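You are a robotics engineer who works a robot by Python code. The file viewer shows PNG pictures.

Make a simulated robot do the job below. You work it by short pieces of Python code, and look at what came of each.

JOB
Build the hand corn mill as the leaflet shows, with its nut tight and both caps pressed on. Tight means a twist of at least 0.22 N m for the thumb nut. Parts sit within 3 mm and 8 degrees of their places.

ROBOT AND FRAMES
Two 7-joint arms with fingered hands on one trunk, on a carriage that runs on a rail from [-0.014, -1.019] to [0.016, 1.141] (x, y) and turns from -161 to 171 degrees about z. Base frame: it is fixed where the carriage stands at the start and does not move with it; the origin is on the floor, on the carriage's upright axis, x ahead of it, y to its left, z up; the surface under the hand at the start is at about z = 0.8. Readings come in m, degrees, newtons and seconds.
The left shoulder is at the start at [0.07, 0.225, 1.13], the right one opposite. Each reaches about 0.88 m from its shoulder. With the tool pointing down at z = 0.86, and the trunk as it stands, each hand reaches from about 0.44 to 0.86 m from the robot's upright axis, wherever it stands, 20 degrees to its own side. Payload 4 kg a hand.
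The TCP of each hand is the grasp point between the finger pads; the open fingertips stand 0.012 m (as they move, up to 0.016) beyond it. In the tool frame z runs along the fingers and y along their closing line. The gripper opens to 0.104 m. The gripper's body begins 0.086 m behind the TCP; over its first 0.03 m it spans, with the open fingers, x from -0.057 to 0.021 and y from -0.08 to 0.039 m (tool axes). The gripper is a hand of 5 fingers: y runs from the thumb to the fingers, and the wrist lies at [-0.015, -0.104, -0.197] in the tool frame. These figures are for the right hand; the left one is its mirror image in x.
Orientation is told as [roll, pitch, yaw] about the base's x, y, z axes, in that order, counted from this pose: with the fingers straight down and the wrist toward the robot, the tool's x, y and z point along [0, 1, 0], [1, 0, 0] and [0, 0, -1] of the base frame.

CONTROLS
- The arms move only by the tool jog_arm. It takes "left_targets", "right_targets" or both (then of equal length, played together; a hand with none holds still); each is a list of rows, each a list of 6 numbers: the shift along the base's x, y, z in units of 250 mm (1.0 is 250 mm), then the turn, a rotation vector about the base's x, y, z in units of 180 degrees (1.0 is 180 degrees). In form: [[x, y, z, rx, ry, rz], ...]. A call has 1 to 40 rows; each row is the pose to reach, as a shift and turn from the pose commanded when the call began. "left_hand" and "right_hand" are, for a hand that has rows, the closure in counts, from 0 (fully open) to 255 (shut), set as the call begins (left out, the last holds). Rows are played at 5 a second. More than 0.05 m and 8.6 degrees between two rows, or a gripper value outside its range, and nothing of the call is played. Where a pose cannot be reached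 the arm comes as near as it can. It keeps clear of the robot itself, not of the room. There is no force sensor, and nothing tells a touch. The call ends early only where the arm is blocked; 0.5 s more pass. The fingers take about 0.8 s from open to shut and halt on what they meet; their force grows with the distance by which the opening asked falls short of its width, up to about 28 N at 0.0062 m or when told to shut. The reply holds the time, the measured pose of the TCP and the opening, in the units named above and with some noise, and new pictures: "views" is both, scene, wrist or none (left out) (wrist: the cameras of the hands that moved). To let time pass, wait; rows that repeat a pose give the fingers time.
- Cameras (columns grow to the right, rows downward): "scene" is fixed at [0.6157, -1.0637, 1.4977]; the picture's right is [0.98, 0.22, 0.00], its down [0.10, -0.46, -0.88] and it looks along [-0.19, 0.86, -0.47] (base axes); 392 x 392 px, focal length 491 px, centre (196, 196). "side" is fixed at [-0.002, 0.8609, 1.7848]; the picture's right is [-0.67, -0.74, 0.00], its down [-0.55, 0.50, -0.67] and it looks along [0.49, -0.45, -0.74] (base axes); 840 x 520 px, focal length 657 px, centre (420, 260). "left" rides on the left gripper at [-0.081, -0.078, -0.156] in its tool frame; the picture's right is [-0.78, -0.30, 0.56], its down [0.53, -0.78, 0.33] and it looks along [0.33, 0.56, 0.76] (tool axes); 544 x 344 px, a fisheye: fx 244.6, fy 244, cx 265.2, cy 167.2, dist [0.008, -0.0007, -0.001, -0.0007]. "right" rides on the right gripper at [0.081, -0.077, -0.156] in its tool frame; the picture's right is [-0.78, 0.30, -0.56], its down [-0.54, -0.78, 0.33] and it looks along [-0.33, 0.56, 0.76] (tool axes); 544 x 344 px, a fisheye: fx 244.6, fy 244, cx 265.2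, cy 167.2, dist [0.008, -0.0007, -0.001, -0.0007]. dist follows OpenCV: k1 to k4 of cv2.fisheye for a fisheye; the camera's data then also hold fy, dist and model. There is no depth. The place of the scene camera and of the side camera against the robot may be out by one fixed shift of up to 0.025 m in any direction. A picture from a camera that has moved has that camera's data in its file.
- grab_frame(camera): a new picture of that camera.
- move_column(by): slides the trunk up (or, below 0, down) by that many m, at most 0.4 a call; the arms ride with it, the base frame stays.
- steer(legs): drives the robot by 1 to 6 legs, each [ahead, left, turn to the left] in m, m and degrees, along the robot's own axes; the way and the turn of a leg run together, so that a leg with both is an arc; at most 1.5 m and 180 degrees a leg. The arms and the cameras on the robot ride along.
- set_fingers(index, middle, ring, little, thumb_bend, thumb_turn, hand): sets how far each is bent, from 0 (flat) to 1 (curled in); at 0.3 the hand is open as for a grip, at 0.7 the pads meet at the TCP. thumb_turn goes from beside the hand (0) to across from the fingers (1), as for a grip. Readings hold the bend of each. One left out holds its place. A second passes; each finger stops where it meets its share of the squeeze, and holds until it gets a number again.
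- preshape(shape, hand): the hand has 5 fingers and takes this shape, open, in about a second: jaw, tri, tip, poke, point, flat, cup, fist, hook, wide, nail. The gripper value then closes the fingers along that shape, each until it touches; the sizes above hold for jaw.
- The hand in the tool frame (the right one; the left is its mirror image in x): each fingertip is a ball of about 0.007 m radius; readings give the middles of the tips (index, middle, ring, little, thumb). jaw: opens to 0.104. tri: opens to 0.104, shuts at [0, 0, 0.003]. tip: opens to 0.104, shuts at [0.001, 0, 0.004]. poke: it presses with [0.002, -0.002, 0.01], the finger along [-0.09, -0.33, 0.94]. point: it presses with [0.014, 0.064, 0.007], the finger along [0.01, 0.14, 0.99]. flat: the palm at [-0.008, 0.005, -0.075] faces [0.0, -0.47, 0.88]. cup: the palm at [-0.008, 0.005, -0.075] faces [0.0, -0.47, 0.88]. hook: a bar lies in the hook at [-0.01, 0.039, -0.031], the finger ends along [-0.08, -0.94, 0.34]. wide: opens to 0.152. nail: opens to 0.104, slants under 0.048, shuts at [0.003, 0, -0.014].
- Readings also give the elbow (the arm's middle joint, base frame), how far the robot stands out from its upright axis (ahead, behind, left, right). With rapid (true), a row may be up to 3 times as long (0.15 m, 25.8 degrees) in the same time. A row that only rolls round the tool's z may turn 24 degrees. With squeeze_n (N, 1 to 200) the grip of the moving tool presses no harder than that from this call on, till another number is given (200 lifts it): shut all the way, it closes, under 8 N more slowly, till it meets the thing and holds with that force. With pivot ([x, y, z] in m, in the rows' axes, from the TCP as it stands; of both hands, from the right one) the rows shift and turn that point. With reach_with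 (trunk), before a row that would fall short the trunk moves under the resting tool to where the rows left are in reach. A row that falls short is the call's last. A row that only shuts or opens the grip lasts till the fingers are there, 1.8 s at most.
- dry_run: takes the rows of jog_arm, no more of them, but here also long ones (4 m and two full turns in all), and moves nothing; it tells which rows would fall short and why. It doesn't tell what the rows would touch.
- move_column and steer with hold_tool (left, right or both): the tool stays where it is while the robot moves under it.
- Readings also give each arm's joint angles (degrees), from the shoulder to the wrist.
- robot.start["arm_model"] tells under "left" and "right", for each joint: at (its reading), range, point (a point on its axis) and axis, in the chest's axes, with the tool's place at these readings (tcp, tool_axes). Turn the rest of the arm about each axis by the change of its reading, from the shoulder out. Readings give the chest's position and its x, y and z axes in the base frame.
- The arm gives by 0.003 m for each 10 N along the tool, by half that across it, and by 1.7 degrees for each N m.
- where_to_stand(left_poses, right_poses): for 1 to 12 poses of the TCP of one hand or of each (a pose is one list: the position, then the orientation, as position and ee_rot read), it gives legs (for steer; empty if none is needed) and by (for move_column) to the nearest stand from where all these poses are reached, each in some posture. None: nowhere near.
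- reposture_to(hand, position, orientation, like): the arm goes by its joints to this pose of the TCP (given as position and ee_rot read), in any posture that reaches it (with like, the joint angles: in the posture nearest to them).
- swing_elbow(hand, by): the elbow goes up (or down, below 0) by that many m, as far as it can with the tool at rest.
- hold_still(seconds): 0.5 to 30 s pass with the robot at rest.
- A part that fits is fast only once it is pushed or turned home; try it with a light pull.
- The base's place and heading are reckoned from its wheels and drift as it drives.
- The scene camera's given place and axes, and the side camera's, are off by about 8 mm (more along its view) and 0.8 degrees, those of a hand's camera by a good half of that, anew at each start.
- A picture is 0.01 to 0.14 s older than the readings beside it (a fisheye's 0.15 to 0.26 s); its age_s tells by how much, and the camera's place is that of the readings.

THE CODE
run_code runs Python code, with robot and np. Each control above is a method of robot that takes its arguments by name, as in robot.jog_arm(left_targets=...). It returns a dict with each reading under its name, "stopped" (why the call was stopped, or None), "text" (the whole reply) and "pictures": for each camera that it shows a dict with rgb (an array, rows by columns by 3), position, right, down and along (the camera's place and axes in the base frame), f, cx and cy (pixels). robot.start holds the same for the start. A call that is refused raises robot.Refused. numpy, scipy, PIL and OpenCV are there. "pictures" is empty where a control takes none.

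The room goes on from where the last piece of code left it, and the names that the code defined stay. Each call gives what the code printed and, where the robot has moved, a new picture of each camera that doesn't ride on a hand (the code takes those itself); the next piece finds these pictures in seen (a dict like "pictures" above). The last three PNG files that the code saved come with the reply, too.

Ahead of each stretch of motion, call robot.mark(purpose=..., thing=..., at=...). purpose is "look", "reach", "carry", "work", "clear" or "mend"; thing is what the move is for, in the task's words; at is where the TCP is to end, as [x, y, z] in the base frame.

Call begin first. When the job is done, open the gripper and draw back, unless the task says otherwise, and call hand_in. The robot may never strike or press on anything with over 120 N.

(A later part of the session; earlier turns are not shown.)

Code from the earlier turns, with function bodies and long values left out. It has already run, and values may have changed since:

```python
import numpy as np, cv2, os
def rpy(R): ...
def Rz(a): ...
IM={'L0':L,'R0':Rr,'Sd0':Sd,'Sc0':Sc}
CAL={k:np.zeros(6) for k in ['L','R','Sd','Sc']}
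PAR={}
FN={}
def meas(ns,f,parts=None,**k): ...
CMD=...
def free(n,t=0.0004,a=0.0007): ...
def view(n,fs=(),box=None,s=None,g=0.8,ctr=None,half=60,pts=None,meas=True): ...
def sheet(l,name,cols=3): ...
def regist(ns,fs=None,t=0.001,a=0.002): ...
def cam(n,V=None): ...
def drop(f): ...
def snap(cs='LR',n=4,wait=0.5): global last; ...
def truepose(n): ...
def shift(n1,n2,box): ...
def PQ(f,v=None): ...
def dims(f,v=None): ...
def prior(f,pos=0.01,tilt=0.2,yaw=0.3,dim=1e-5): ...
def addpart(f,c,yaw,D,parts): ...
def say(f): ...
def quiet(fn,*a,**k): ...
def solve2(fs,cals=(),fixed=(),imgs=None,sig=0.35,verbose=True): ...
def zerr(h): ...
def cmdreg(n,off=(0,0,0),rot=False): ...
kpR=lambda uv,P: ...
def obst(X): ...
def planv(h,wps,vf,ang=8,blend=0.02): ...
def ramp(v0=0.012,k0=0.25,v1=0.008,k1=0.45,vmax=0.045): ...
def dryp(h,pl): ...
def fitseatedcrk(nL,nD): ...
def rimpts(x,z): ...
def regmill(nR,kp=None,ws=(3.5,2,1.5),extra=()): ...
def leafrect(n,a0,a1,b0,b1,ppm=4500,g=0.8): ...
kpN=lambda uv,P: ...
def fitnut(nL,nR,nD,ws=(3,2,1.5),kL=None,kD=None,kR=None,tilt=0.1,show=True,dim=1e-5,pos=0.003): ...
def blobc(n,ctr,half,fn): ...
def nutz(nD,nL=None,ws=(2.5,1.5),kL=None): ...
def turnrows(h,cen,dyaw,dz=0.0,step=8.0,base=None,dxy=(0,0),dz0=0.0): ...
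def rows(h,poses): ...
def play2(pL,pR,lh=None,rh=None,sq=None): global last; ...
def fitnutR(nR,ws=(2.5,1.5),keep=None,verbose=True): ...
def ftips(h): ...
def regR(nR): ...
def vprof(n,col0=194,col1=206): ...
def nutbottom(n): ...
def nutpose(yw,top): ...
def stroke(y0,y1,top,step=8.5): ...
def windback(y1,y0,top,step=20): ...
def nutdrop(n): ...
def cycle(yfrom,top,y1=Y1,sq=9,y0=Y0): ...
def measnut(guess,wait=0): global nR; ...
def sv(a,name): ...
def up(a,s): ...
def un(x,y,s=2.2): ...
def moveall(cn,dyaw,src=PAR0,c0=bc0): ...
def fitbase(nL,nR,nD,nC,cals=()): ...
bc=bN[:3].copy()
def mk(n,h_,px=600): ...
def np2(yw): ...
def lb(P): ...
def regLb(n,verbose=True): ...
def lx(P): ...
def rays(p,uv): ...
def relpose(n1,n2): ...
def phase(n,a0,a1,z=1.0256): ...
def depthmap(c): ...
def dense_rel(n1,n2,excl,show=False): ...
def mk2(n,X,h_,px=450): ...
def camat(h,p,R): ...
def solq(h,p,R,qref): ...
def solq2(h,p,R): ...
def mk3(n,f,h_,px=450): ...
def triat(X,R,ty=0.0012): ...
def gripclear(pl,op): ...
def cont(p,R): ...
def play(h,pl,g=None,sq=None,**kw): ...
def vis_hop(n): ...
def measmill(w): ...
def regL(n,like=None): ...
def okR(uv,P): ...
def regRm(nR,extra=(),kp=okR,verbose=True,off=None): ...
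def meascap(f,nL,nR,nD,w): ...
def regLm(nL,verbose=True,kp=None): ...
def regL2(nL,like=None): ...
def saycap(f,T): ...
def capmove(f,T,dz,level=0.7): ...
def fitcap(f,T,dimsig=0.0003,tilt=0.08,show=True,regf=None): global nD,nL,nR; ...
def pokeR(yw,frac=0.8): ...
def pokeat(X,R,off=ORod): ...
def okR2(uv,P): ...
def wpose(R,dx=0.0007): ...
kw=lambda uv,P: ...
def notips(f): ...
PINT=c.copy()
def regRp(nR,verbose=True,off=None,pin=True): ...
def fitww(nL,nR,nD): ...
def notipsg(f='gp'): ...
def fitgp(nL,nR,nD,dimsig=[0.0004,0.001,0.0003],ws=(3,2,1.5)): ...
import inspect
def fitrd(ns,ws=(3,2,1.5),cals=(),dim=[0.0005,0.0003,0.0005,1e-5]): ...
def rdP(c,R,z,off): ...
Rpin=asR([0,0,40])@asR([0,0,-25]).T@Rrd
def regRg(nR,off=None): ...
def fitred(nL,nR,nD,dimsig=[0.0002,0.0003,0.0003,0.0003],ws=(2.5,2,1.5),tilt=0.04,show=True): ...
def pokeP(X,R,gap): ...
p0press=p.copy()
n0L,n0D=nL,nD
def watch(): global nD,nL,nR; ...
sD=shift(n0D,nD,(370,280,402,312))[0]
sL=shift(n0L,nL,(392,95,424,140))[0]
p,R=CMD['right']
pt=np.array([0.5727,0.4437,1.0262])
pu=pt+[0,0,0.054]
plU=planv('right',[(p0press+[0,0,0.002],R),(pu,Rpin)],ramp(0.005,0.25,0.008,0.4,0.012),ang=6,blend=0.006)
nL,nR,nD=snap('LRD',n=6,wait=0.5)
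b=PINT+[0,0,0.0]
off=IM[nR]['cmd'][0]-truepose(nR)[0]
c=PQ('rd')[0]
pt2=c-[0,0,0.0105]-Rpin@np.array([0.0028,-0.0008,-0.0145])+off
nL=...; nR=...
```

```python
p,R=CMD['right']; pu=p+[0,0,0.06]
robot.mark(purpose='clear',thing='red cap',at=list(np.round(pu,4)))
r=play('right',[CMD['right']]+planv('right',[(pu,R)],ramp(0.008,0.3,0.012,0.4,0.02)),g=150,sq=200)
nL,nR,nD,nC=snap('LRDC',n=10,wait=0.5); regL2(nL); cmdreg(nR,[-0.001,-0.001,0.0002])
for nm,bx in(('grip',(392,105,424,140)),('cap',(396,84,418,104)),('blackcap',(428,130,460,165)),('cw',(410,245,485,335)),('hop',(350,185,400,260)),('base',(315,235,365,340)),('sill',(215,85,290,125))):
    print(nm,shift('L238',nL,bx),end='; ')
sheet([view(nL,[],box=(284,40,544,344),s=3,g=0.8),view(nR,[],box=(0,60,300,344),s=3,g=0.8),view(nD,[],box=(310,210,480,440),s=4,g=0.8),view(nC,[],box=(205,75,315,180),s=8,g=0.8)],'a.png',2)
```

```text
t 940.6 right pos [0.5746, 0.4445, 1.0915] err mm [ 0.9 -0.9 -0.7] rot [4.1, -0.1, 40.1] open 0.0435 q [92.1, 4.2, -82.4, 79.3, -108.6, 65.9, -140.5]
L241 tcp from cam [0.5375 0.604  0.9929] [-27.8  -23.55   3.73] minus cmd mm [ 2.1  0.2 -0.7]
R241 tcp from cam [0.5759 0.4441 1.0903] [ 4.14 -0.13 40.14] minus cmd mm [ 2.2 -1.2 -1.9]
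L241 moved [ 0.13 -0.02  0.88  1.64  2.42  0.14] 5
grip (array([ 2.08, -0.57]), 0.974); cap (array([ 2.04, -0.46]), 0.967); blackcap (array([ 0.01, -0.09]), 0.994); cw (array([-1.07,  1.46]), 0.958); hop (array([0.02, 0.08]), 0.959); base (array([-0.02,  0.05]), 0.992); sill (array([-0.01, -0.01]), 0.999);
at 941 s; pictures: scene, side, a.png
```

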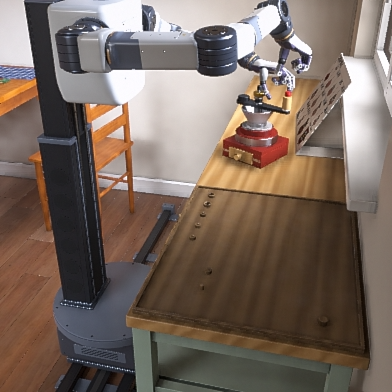

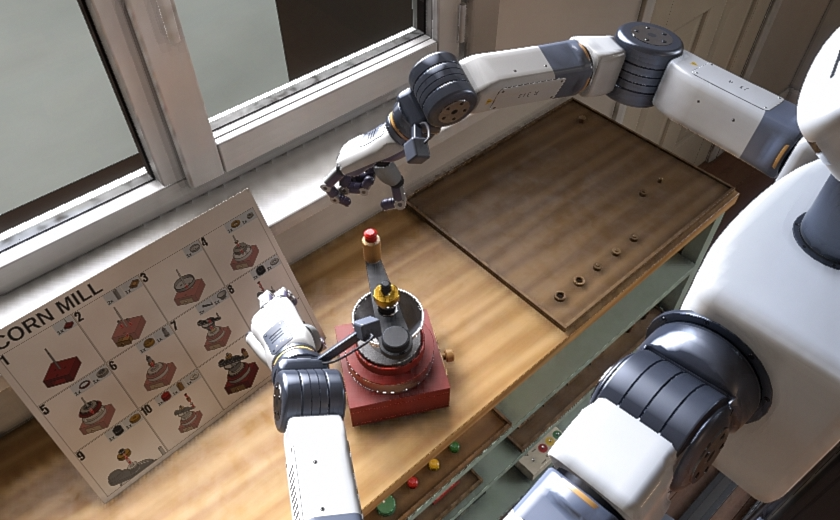

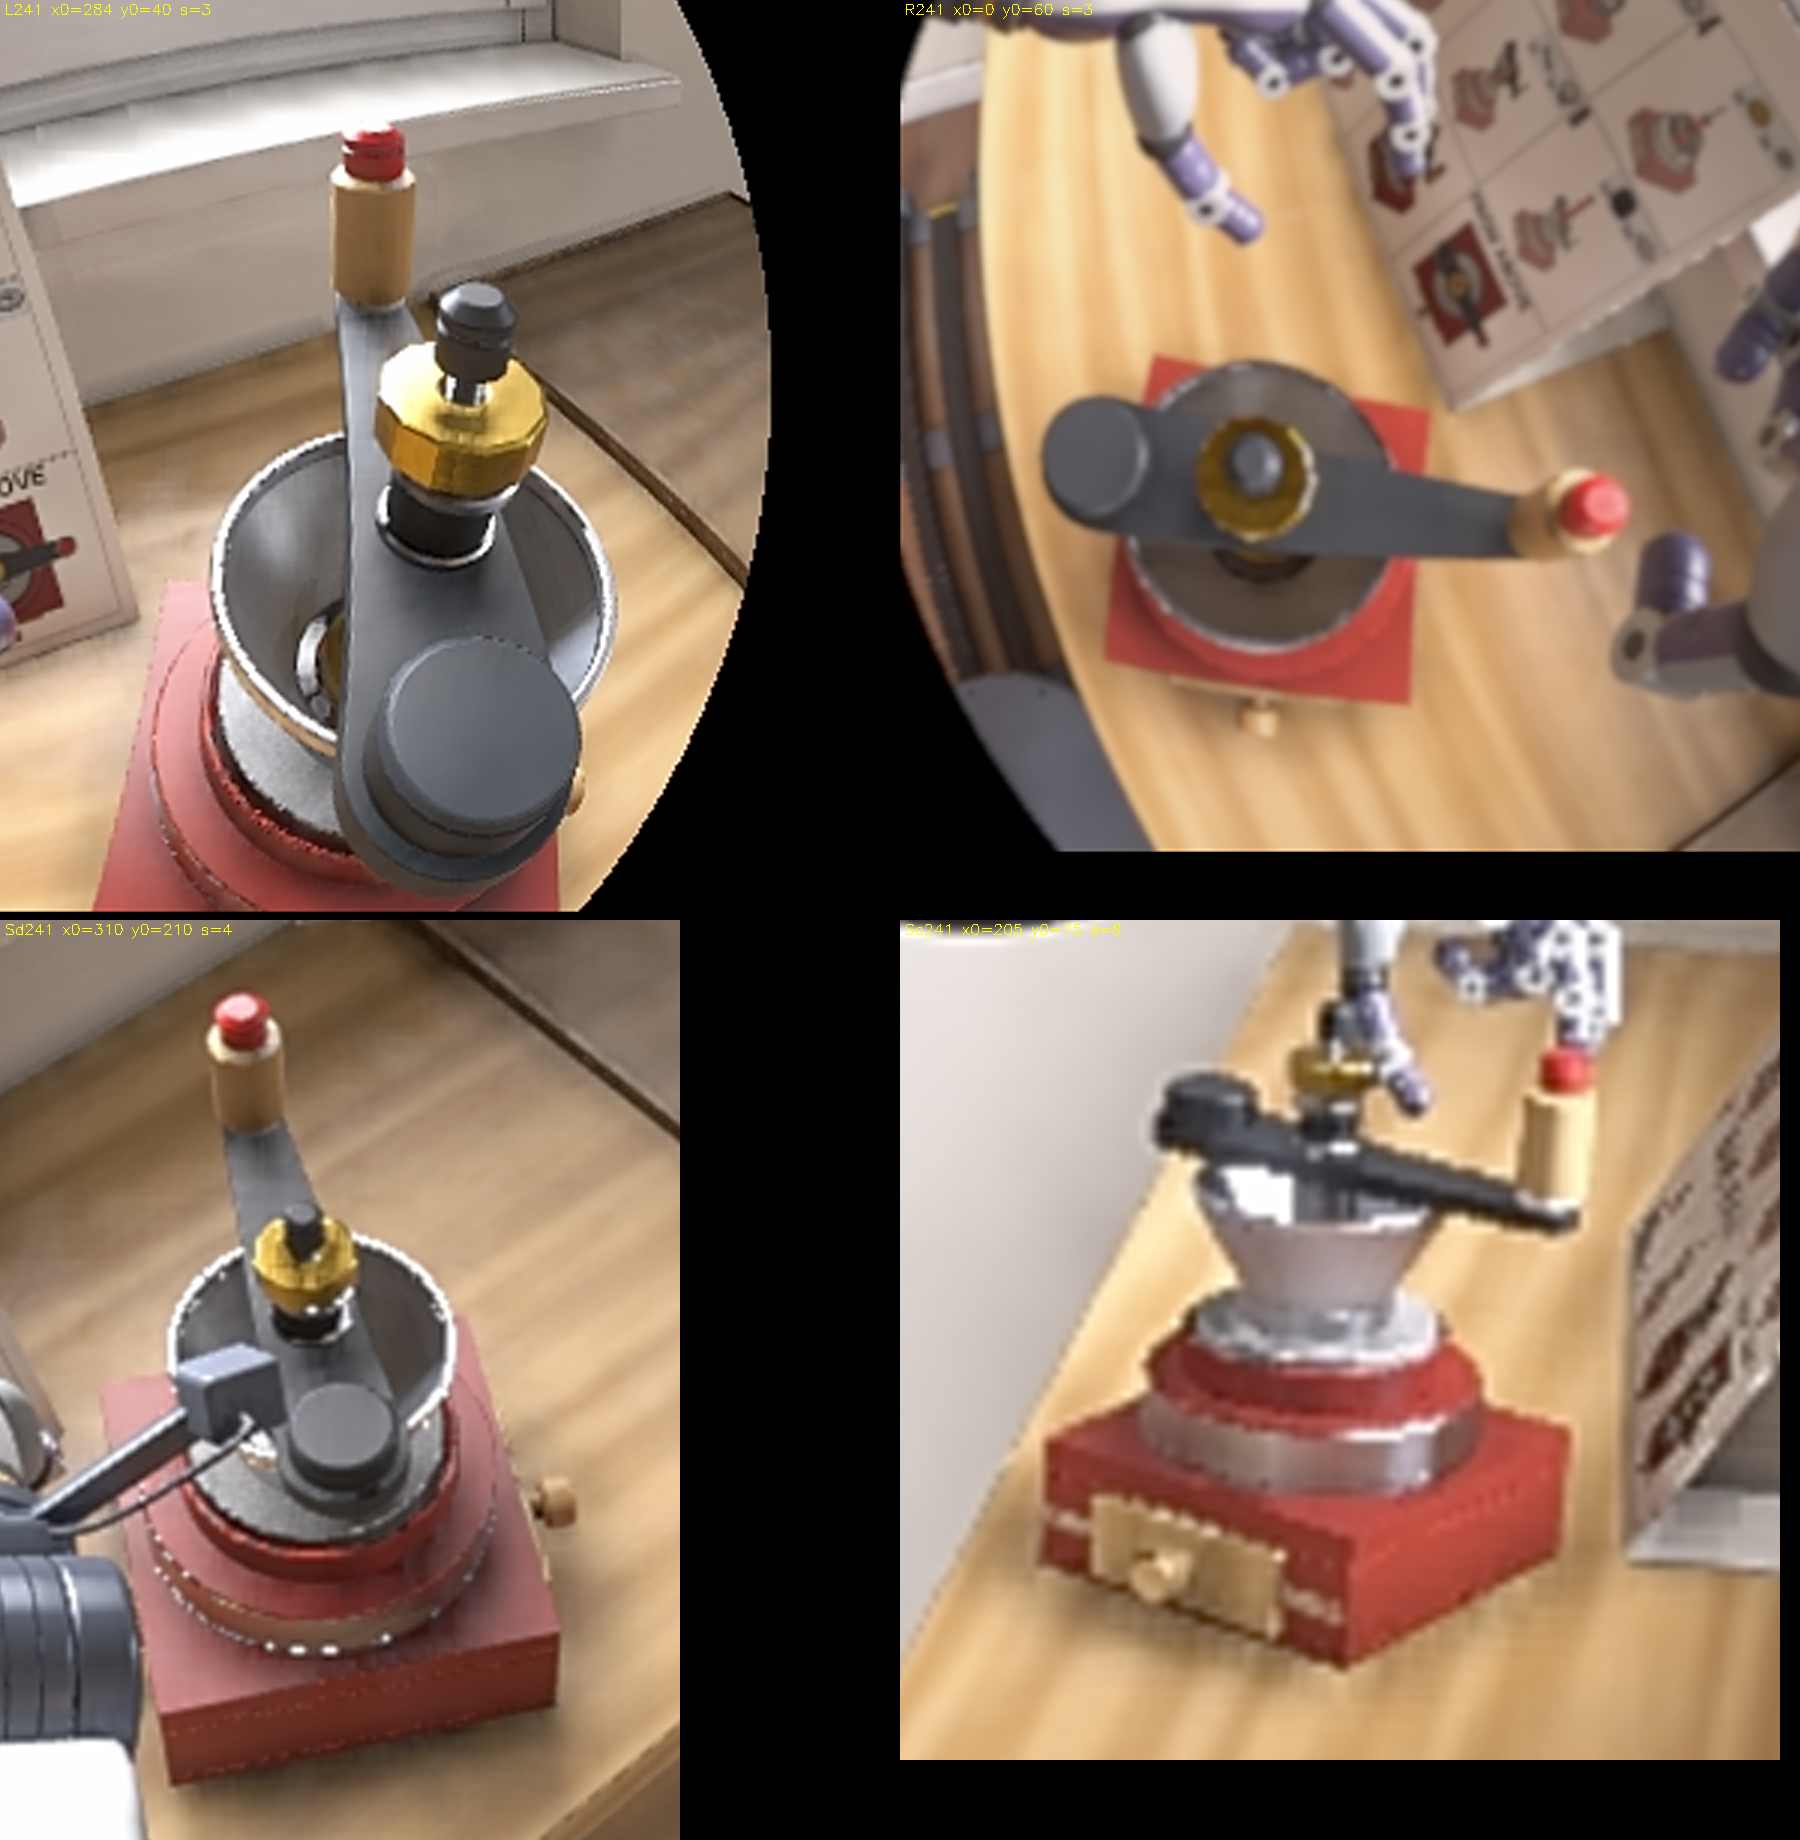

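```python
for f in FN: 
    try: print(f,list(FN[f].keys()),np.round(PAR[f][:3],4),np.round(np.degrees(PAR[f][3:6]),1),{k:round(float(x)*1000,1) for k,x in dims(f).items()})
    except Exception as e: print(f,'err',e)
```

```text
base err 'base'
p_crankhole err 'p_crankhole'
p_bed err 'p_bed'
p_spacer err 'p_spacer'
p_pan err 'p_pan'
p_pan2 err 'p_pan2'
p_pan3 err 'p_pan3'
p_sleeve err 'p_sleeve'
p_grip err 'p_grip'
p_leafTR err 'p_leafTR'
p_leafBR err 'p_leafBR'
runner err 'runner'
hub err 'hub'
d1 err 'd1'
d2 err 'd2'
_t err '_t'
runner2 err 'runner2'
hub2 err 'hub2'
spacer err 'spacer'
brassw err 'brassw'
ringA err 'ringA'
ringB err 'ringB'
washB err 'washB'
washA err 'washA'
cweight err 'cweight'
grip err 'grip'
nut err 'nut'
white err 'white'
bcap err 'bcap'
rcap err 'rcap'
collar err 'collar'
p_brassw err 'p_brassw'
p_ringA err 'p_ringA'
p_ringB err 'p_ringB'
p_washB err 'p_washB'
p_washA err 'p_washA'
p_nut err 'p_nut'
p_d2 err 'p_d2'
runner3 err 'runner3'
runH err 'runH'
runner4 err 'runner4'
p_d1 err 'p_d1'
dH err 'dH'
drawer err 'drawer'
pan err 'pan'
pan_all err 'pan_all'
bed ['top', 'bot', 'btop', 'h1', 'h2', 'h1c', 'h2c', 'cc', 'bore', 'bsil'] [0.4796 0.4919 0.8891] [  0.    0.  150.9] {'r': 50.6, 'h': 21.3, 'rb': 15.1, 'hb': 11.1, 'd': 31.2, 'rh': 6.4}
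bw ['far', 'near', 'hn', 'hf', 'top', 'cc', 'hole'] [0.4796 0.4919 0.9032] [  0.    0.  -11.1] {'r': 13.8, 'ri': 5.9, 'h': 2.9}
wB ['far', 'near', 'hn', 'hf', 'top', 'cc', 'hole', 'htop'] [0.479  0.4918 1.0113] [  0.    0.  118.7] {'r': 14.8, 'ri': 5.9, 'h': 2.8}
ww ['far', 'near', 'hn', 'hf', 'top', 'cc', 'hole', 'htop'] [0.5744 0.4449 0.9923] [0. 0. 0.] {'r': 11.5, 'ri': 6.5, 'h': 2.4}
thr ['sil'] [0.4796 0.4919 1.045 ] [  0.    0.  -11.1] {'r': 4.0}
ring ['ofar', 'rim', 'inear', 'ifar', 'onear', 'fl', 'flb'] [0.4799 0.4919 0.9097] [ 2.8  2.3 78.7] {'r': 56.4, 't': 3.0, 'h': 17.7, 'rf': 70.8, 'tf': 2.5}
run ['top', 'bot', 'htop', 'hfar', 'hin', 'hex', 'cc', 'hole', 'side'] [0.4797 0.4925 0.9161] [-0.6 -0.2 10.9] {'r': 49.9, 'h': 25.5, 'rh': 27.7, 'hh': 12.1, 'ri': 22.0, 'a': 10.0, 'hx': 6.2}
slv ['hex', 'hole', 'sh', 'shn', 'sil', 'fl', 'fb', 'fs', 'bb', 'cc'] [0.4796 0.4919 0.9875] [ 0.   0.  61.9] {'a': 8.0, 'hx': 10.5, 'r': 12.8, 'L': 63.0, 'rf': 18.0, 'H': 74.6, 'ri': 5.3, 'rb': 16.3}
col ['hole', 'eq', 'top', 'bot', 'cc', 'eqn', 'hb'] [0.4791 0.4921 0.96  ] [ 0.2 -3.3 39. ] {'ri': 14.1, 'r': 20.1, 'h': 17.2, 'rt': 18.8}
hop ['rim', 'ofar', 'onear', 'bot', 'neck', 'thr', 'thn', 'cone', 'cc', 'ns'] [0.4776 0.4938 0.974 ] [ 0.1 -0.4 44. ] {'r': 52.9, 'ro': 55.4, 'H': 57.0, 'rn': 32.7, 'hn': 13.5, 'ri': 28.3, 'hi': 45.0, 'rb': 31.6}
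crk ['e1', 'e2', 'b1', 'b2', 'cw', 'cwf', 'cwb', 'pin', 'pt', 'cc', 'pc', 'end', 'hex', 'hexb', 'cwc'] [0.4796 0.4938 0.9894] [ -1.6   0.3 -27.5] {'Lp': 106.4, 'Lc': 59.7, 'w0': 23.9, 'w1': 11.8, 't': 9.4, 'rc': 19.3, 'hc': 12.4, 'rp': 5.2, 'hp': 51.6, 'a': 8.3}
wA ['far', 'near', 'hn', 'hf', 'top', 'cc'] [0.4794 0.4923 0.9933] [ 1.   1.  28.9] {'r': 15.0, 'ri': 5.9, 'h': 2.9}
sp ['far', 'near', 'hn', 'hf', 'top', 'cc', 'sil'] [0.4796 0.493  1.0073] [  2.2   1.2 -11.1] {'r': 12.7, 'ri': 5.9, 'h': 13.8}
nt ['far', 'near', 'hn', 'htop', 'top', 'tn', 'cc', 'sil'] [0.4802 0.4927 1.0269] [  0.4  -0.4 139.3] {'r': 18.2, 'ri': 3.9, 'h': 11.0}
bk ['ftop', 'near', 'sil', 'gr', 'sh', 'cc', 'bc'] [0.4793 0.4928 1.0498] [-1.8  1.4  0. ] {'r': 8.2, 'h': 15.8, 'rt': 4.9, 'g': 6.6}
rd ['ftop', 'near', 'sil', 'gr', 'sh', 'cc', 'bc', 'shf'] [0.5729 0.4469 1.0518] [-1.2 -0.8 -0. ] {'r': 9.4, 'h': 15.7, 'rt': 6.2, 'g': 7.6}
rodt ['sil', 'far', 'cc'] [0.4793 0.4924 1.0432] [-0. -0.  0.] {'r': 4.0}
pinm ['sil', 'far', 'cc', 'foot', 'bc'] [0.5745 0.4451 1.0447] [-0.2  0.1 -0. ] {'r': 5.0, 'h': 55.1}
gp ['far', 'tn', 'near', 'sil', 'hole', 'cc', 'bc'] [0.5717 0.4467 1.0358] [-0.7  0.5 -0. ] {'r': 13.5, 'h': 39.9, 'ri': 6.2}
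ballm ['cc', 'eq'] [0.5727 0.4453 1.0636] [0. 0. 0.] {'r': 6.6}
at 941 s; pictures: none, as the robot has not moved
```

```python
print(PAR['base'],list(FN['base'].keys()))
cmdreg(nR,[-0.001,-0.001,0.0002]); free(nR,0.003,0.005)
def visb(n):
    o=cam(n)['position']
    def k(uv,P):
        X=P+(o-P)*(0.973-P[2])/(o[2]-P[2]); X1=P+(o-P)*(0.99-P[2])/(o[2]-P[2]); X3=P+(o-P)*(0.893-P[2])/(o[2]-P[2])
        return np.hypot(*(X-bc)[:2])>0.06 and abs(lx(X1)[1])>0.03 and np.hypot(*(X3-bc)[:2])>0.075
    return k
for w in(4,2.5,1.5):
    meas([nR],'base',['F','Rt','B','Lf'] if 'Lf' in FN['base'] else [k for k in FN['base'] if k in('F','Rt','B','L','Lt')],w=w,thr=3,keep=visb(nR)); meas([nR],'nt',['top'],w=w,thr=3); meas([nR],'bk',['ftop'],w=min(w,2),thr=2)
    quiet(regist,[nR],['nt','bk','base'],0.003,0.005)
print('cmd-true',np.round((IM[nR]['cmd'][0]-truepose(nR)[0])*1000,1),np.round(rpy(truepose(nR)[1]),2))
addpart('rimc',[0.4797,0.4922,0.973],0,{'r':0.0545},{'c':('circ','0,0,0,r',60),'cc':('pt','0,0,0')})
sheet([view(nR,['base','nt','bk','rimc'],box=(40,165,250,315),s=7,g=0.8)],'a.png',1)
```

```text
[ 0.4801  0.4922  0.8643 -0.5148  0.08    0.0311  0.0061  0.0581  0.0069  0.0048  1.045   0.8069] ['F', 'B', 'Lf', 'Rt', 'h1', 'h2', 'h3', 'rod', 'cFR', 'cFL', 'cBL', 'cBR', 'bFL', 'top', 'h1c', 'h2c', 'h3c']
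cmd-true [-1.9 -0.6 -0.2] [ 3.81  0.37 39.84]
at 941 s; pictures: a.png
```

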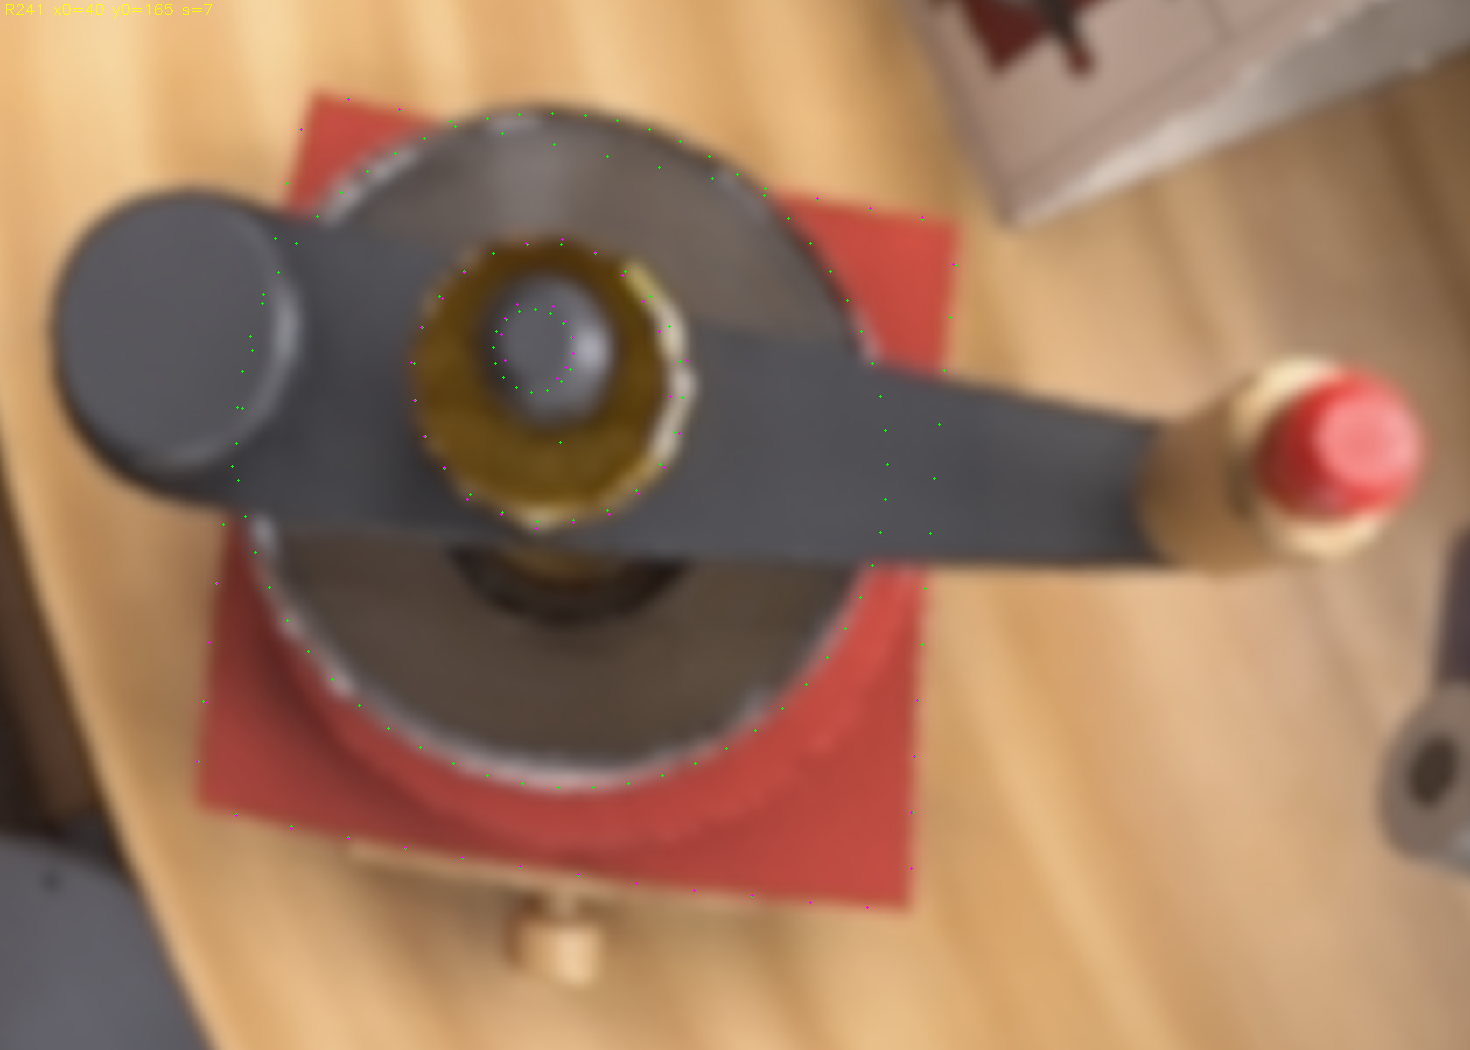

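```python
PAR['rimc'][6]=0.0556; prior('rimc',[0.004,0.004,1e-5],1e-5,1e-5,0.002)
for w in(2,1.5):
    drop('rimc'); meas([nR],'rimc',['c'],w=w,thr=3,keep=vis_hop(nR)); solve2(['rimc'],[],imgs=[nR],verbose=(w==1.5))
say('rimc')
# pin and counterweight directions
PAR['rd'][:2]+=[-0.001,-0.002]; prior('rd',[0.004,0.004,0.0003],0.01,1e-5,1e-5)
for w in(3,2,1.5):
    drop('rd'); meas([nL],'rd',['near','gr','sil'],w=min(w,2),thr=2); meas([nR],'rd',['shf','near'],w=w,thr=2); meas([nD],'rd',['ftop','near'],w=min(w,1.5),thr=2)
    solve2(['rd'],[],imgs=[nL,nR,nD],verbose=(w==1.5))
c=PQ('rd')[0]; say('rd'); print('pin azimuth',np.degrees(np.arctan2(c[1]-0.4924,c[0]-0.4797)),'r',np.hypot(c[1]-0.4924,c[0]-0.4797),'base yaw',np.degrees(PAR['base'][3]))
print({k:np.round(PAR[k],4) for k in PAR if 'draw' in k or k in('dH','pan')}, list(FN['drawer'].keys()))
Rb=Rz(np.degrees(PAR['base'][3])); kn=PAR['base'][:3]+Rb@[0,-0.085,-0.03]
sheet([view(nR,[],ctr=kn,half=42,s=10,g=0.8),view(nD,[],ctr=kn,half=32,s=13,g=0.8),view(nC,[],ctr=kn,half=28,s=15,g=0.8),view(nR,['rimc'],box=(65,170,175,285),s=7,g=0.8)],'a.png',2)
```

```text
rimc [479.3 492.9 973.   -0.   -0.   -0. ] +- [0.2 0.1 0.  0.  0.  0. ]
{('R241', 'rimc'): (30, 0.19)}
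rimc c [0.4793 0.4929 0.973 ] from rod mm [-0.3  0.9] axis deg [-0.  0.] yaw -0.0 {'r': np.float64(55.3)}
rd [ 573.2  444.5 1051.8  -24.7  -14.2   -0. ] +- [0.2 0.2 0.1 8.7 8.8 0. ]
{('L241', 'rd'): (25, 0.11), ('R241', 'rd'): (22, 0.2), ('Sd241', 'rd'): (27, 0.5)}
rd c [0.5732 0.4445 1.0518] from rod mm [ 93.6 -47.4] axis deg [-0.8  1.4] yaw -0.0 {'r': np.float64(9.4), 'h': np.float64(15.7), 'rt': np.float64(6.2), 'g': np.float64(7.6)}
pin azimuth -27.09102482244317 r 0.10507486795494826 base yaw -29.49429092189997
{'dH': array([ 0.4449,  0.4995,  0.8661,  0.0112, -0.0696,  0.0055,  0.034 ]), 'drawer': array([ 0.4377,  0.4143,  0.8463, -0.0033,  0.0195, -0.2106,  0.041 ,  0.1111,  0.032 ,  0.0475,  0.0048,  0.0031,  0.0041,  0.0073]), 'pan': array([ 0.4796,  0.4919,  0.8678,  0.    ,  0.    , -3.5252,  0.071 ,  0.0218,  0.0029,  0.031 ,  0.0582,  0.005 ,  0.0061,  0.0029])} ['o1', 'o2', 'or', 'i1', 'i2', 'ir', 'pf', 'pb', 'b1', 'b2']
at 941 s; pictures: a.png
```

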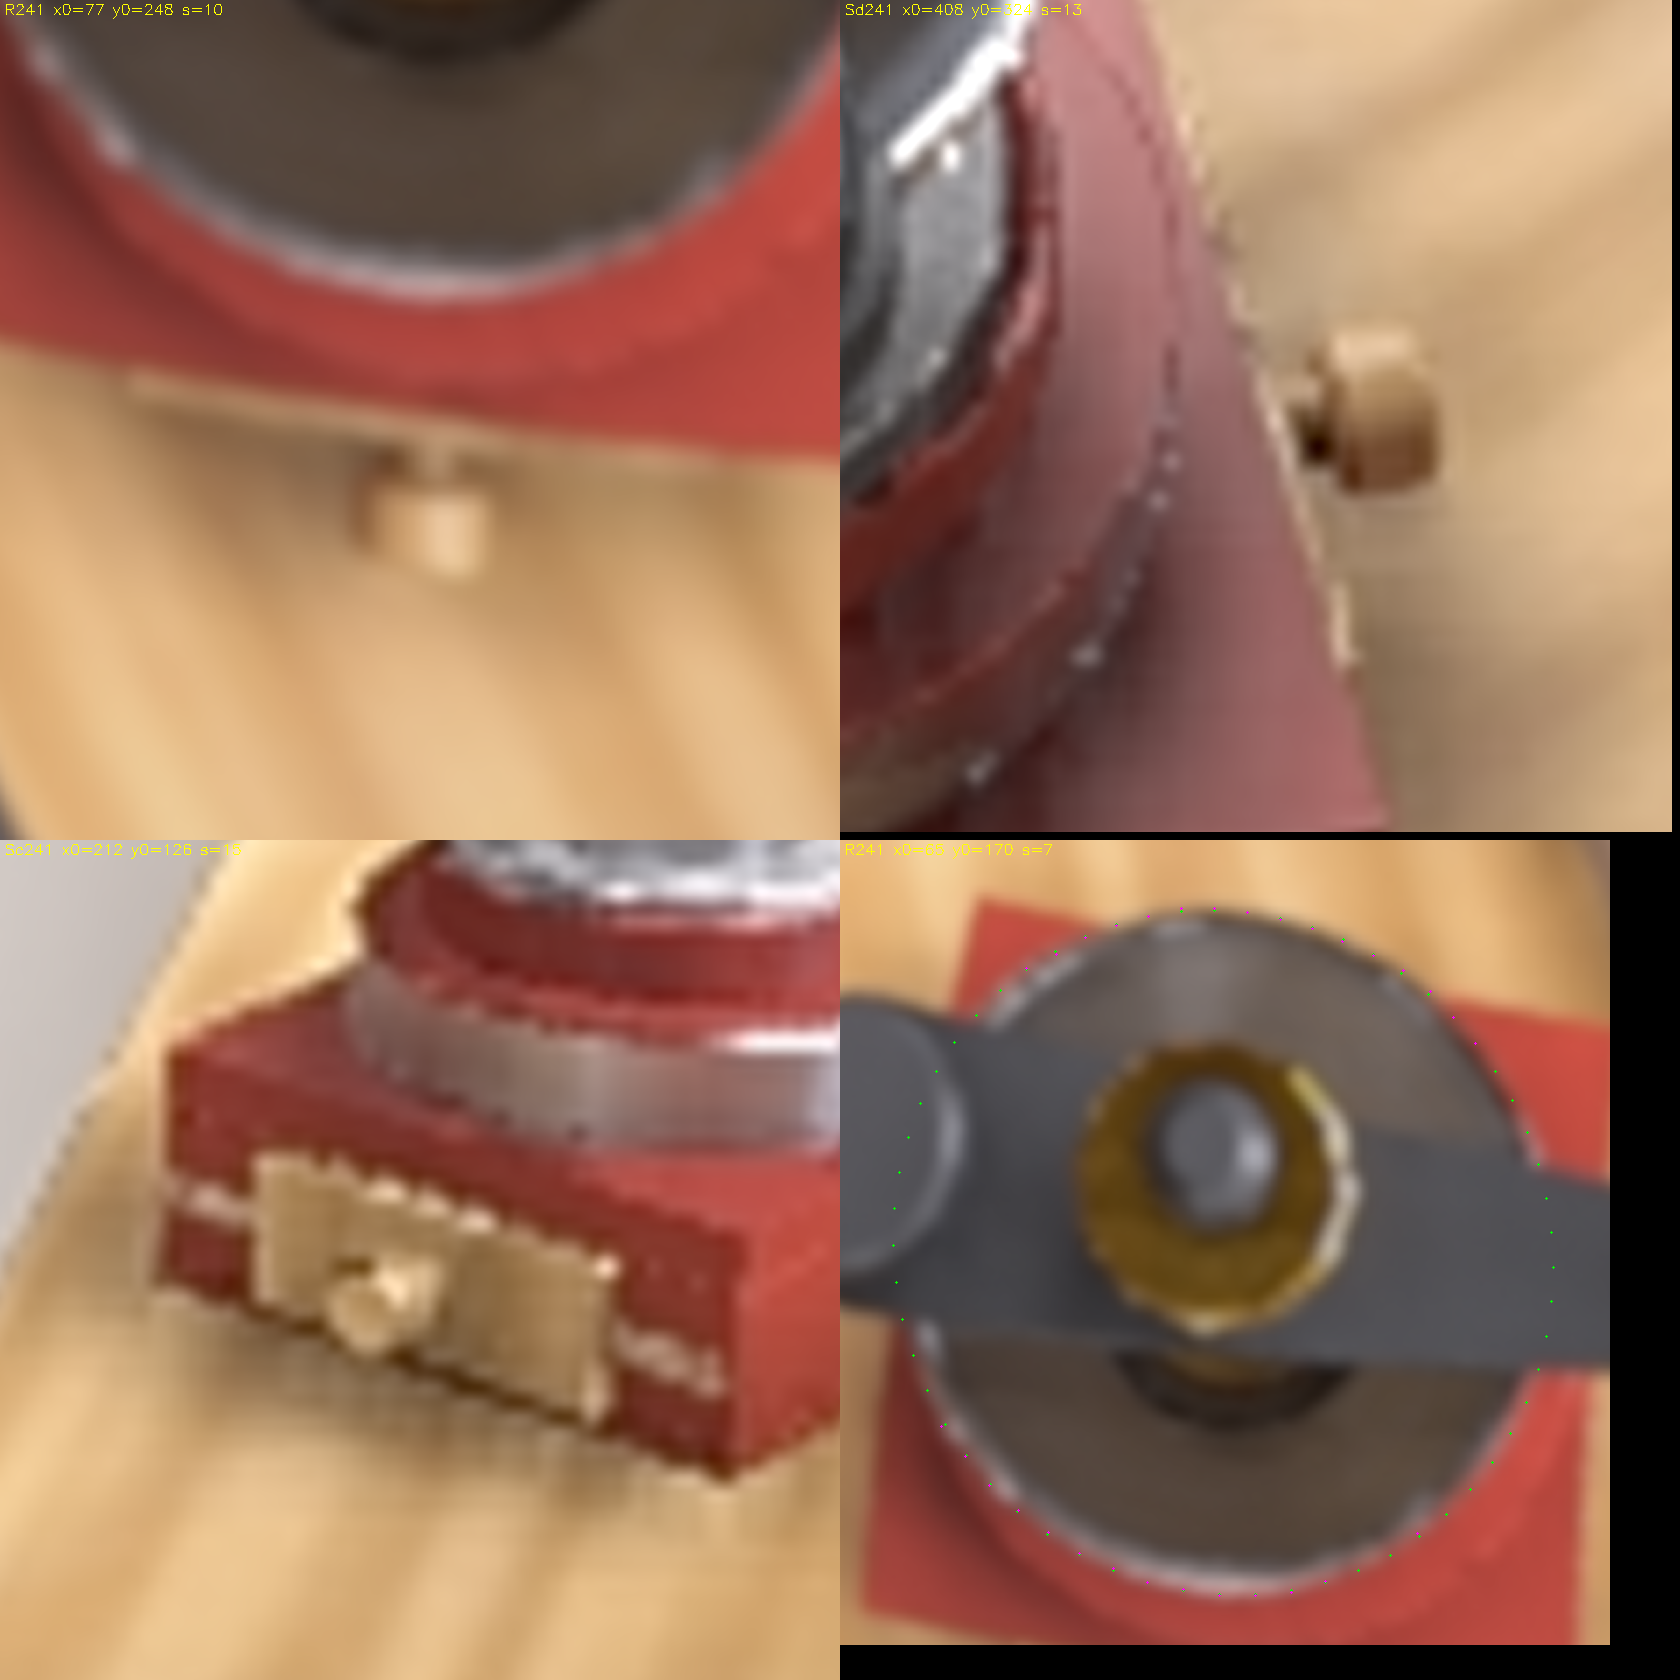

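```python
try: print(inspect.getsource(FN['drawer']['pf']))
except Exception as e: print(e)
print([ (n) for n in IM if n[:2]=='Sd'])
print([n for n in IM if not n[-1].isdigit() or n[0] not in 'LRS'])
import os; print(sorted(os.listdir('.'))[:60])
```

```text
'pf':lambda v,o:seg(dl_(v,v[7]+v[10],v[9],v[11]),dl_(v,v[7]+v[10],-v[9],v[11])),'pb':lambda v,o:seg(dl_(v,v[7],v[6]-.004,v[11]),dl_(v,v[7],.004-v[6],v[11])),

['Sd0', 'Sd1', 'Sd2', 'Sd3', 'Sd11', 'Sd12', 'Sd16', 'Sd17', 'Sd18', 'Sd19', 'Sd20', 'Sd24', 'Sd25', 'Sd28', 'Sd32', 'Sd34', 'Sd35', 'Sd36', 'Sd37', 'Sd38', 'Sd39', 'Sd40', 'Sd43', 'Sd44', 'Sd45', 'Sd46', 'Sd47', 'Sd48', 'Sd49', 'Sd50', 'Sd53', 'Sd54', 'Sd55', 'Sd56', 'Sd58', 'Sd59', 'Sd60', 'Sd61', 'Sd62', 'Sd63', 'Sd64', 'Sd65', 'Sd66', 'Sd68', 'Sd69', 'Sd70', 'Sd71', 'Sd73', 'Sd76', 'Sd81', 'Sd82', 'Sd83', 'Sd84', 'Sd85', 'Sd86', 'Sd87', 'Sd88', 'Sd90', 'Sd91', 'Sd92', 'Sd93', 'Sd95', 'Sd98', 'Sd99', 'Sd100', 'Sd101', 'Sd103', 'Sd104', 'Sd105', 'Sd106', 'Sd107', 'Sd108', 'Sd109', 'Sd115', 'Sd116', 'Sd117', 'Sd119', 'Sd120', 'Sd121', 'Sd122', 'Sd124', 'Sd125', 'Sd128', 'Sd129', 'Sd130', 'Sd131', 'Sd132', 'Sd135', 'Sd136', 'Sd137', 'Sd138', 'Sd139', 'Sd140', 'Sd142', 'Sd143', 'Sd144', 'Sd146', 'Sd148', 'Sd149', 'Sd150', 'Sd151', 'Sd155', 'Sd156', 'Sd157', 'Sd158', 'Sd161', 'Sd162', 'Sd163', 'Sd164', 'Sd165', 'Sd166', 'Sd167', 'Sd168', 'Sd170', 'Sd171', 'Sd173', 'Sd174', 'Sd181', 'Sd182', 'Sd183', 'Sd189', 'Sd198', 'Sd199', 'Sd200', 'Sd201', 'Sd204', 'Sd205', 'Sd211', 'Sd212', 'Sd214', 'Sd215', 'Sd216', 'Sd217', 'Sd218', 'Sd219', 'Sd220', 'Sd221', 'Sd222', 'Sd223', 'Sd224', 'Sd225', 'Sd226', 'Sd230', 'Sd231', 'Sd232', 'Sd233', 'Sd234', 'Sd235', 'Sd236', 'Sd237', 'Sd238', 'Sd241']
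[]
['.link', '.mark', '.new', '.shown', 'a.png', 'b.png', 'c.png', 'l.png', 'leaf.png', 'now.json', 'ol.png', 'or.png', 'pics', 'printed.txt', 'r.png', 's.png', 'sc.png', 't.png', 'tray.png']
at 941 s; pictures: none, as the robot has not moved
```

View leaf.png

```text
The path leaf.png is not an absolute path, it should start with `/`. Maybe you meant /leaf.png?
```

```python
print(os.getcwd())
yb=np.degrees(PAR['base'][3])
addpart('dfr',PAR['base'][:3],yb,{'d':0.0848,'zt':0.016,'w':0.0475,'k':0.107,'zk':0.032,'rk':0.0085,'x0':0.0},{'top':('seg','x0-w,-d,-zt,x0+w,-d,-zt',16),'kf':('seg','x0-0.004,-k,-zk+rk,x0+0.004,-k,-zk+rk',3),'be':('seg','-0.08,-0.08,0,0.08,-0.08,0',24),
 'e1':('seg','x0-w,-d,-zt,x0-w,-d,-zt-0.035',5),'e2':('seg','x0+w,-d,-zt,x0+w,-d,-zt-0.035',5)})
sheet([view(nR,['dfr'],ctr=kn,half=42,s=10,g=0.8),view(nD,['dfr'],ctr=kn,half=32,s=13,g=0.8),view(nC,['dfr'],ctr=kn,half=28,s=15,g=0.8),view('Sd161',[],ctr=kn,half=32,s=13,g=0.8)],'a.png',2)
for n in['Sd24','Sd32','Sd40','Sd60','Sd100','Sd150','Sd161','Sd166','Sd170','Sd174','Sd181','Sd189']: print(n,shift('Sd241',n,(345,385,450,425)))
```

```text
/workdir/runs/start0
Sd24 (array([14.07,  4.45]), 0.674)
Sd32 (array([16.44,  2.61]), 0.714)
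Sd40 (array([14.61,  4.31]), 0.696)
Sd60 (array([4.93, 1.33]), 0.665)
Sd100 (array([9.84, 2.32]), 0.688)
Sd150 (array([9.43, 1.78]), 0.709)
Sd161 (array([7.04, 1.23]), 0.689)
Sd166 (array([9.44, 1.69]), 0.72)
Sd170 (array([9.3, 1.7]), 0.709)
Sd174 (array([-1.12,  0.33]), 0.178)
Sd181 None
Sd189 (array([-0.04,  0.02]), 0.992)
at 941 s; pictures: a.png
```

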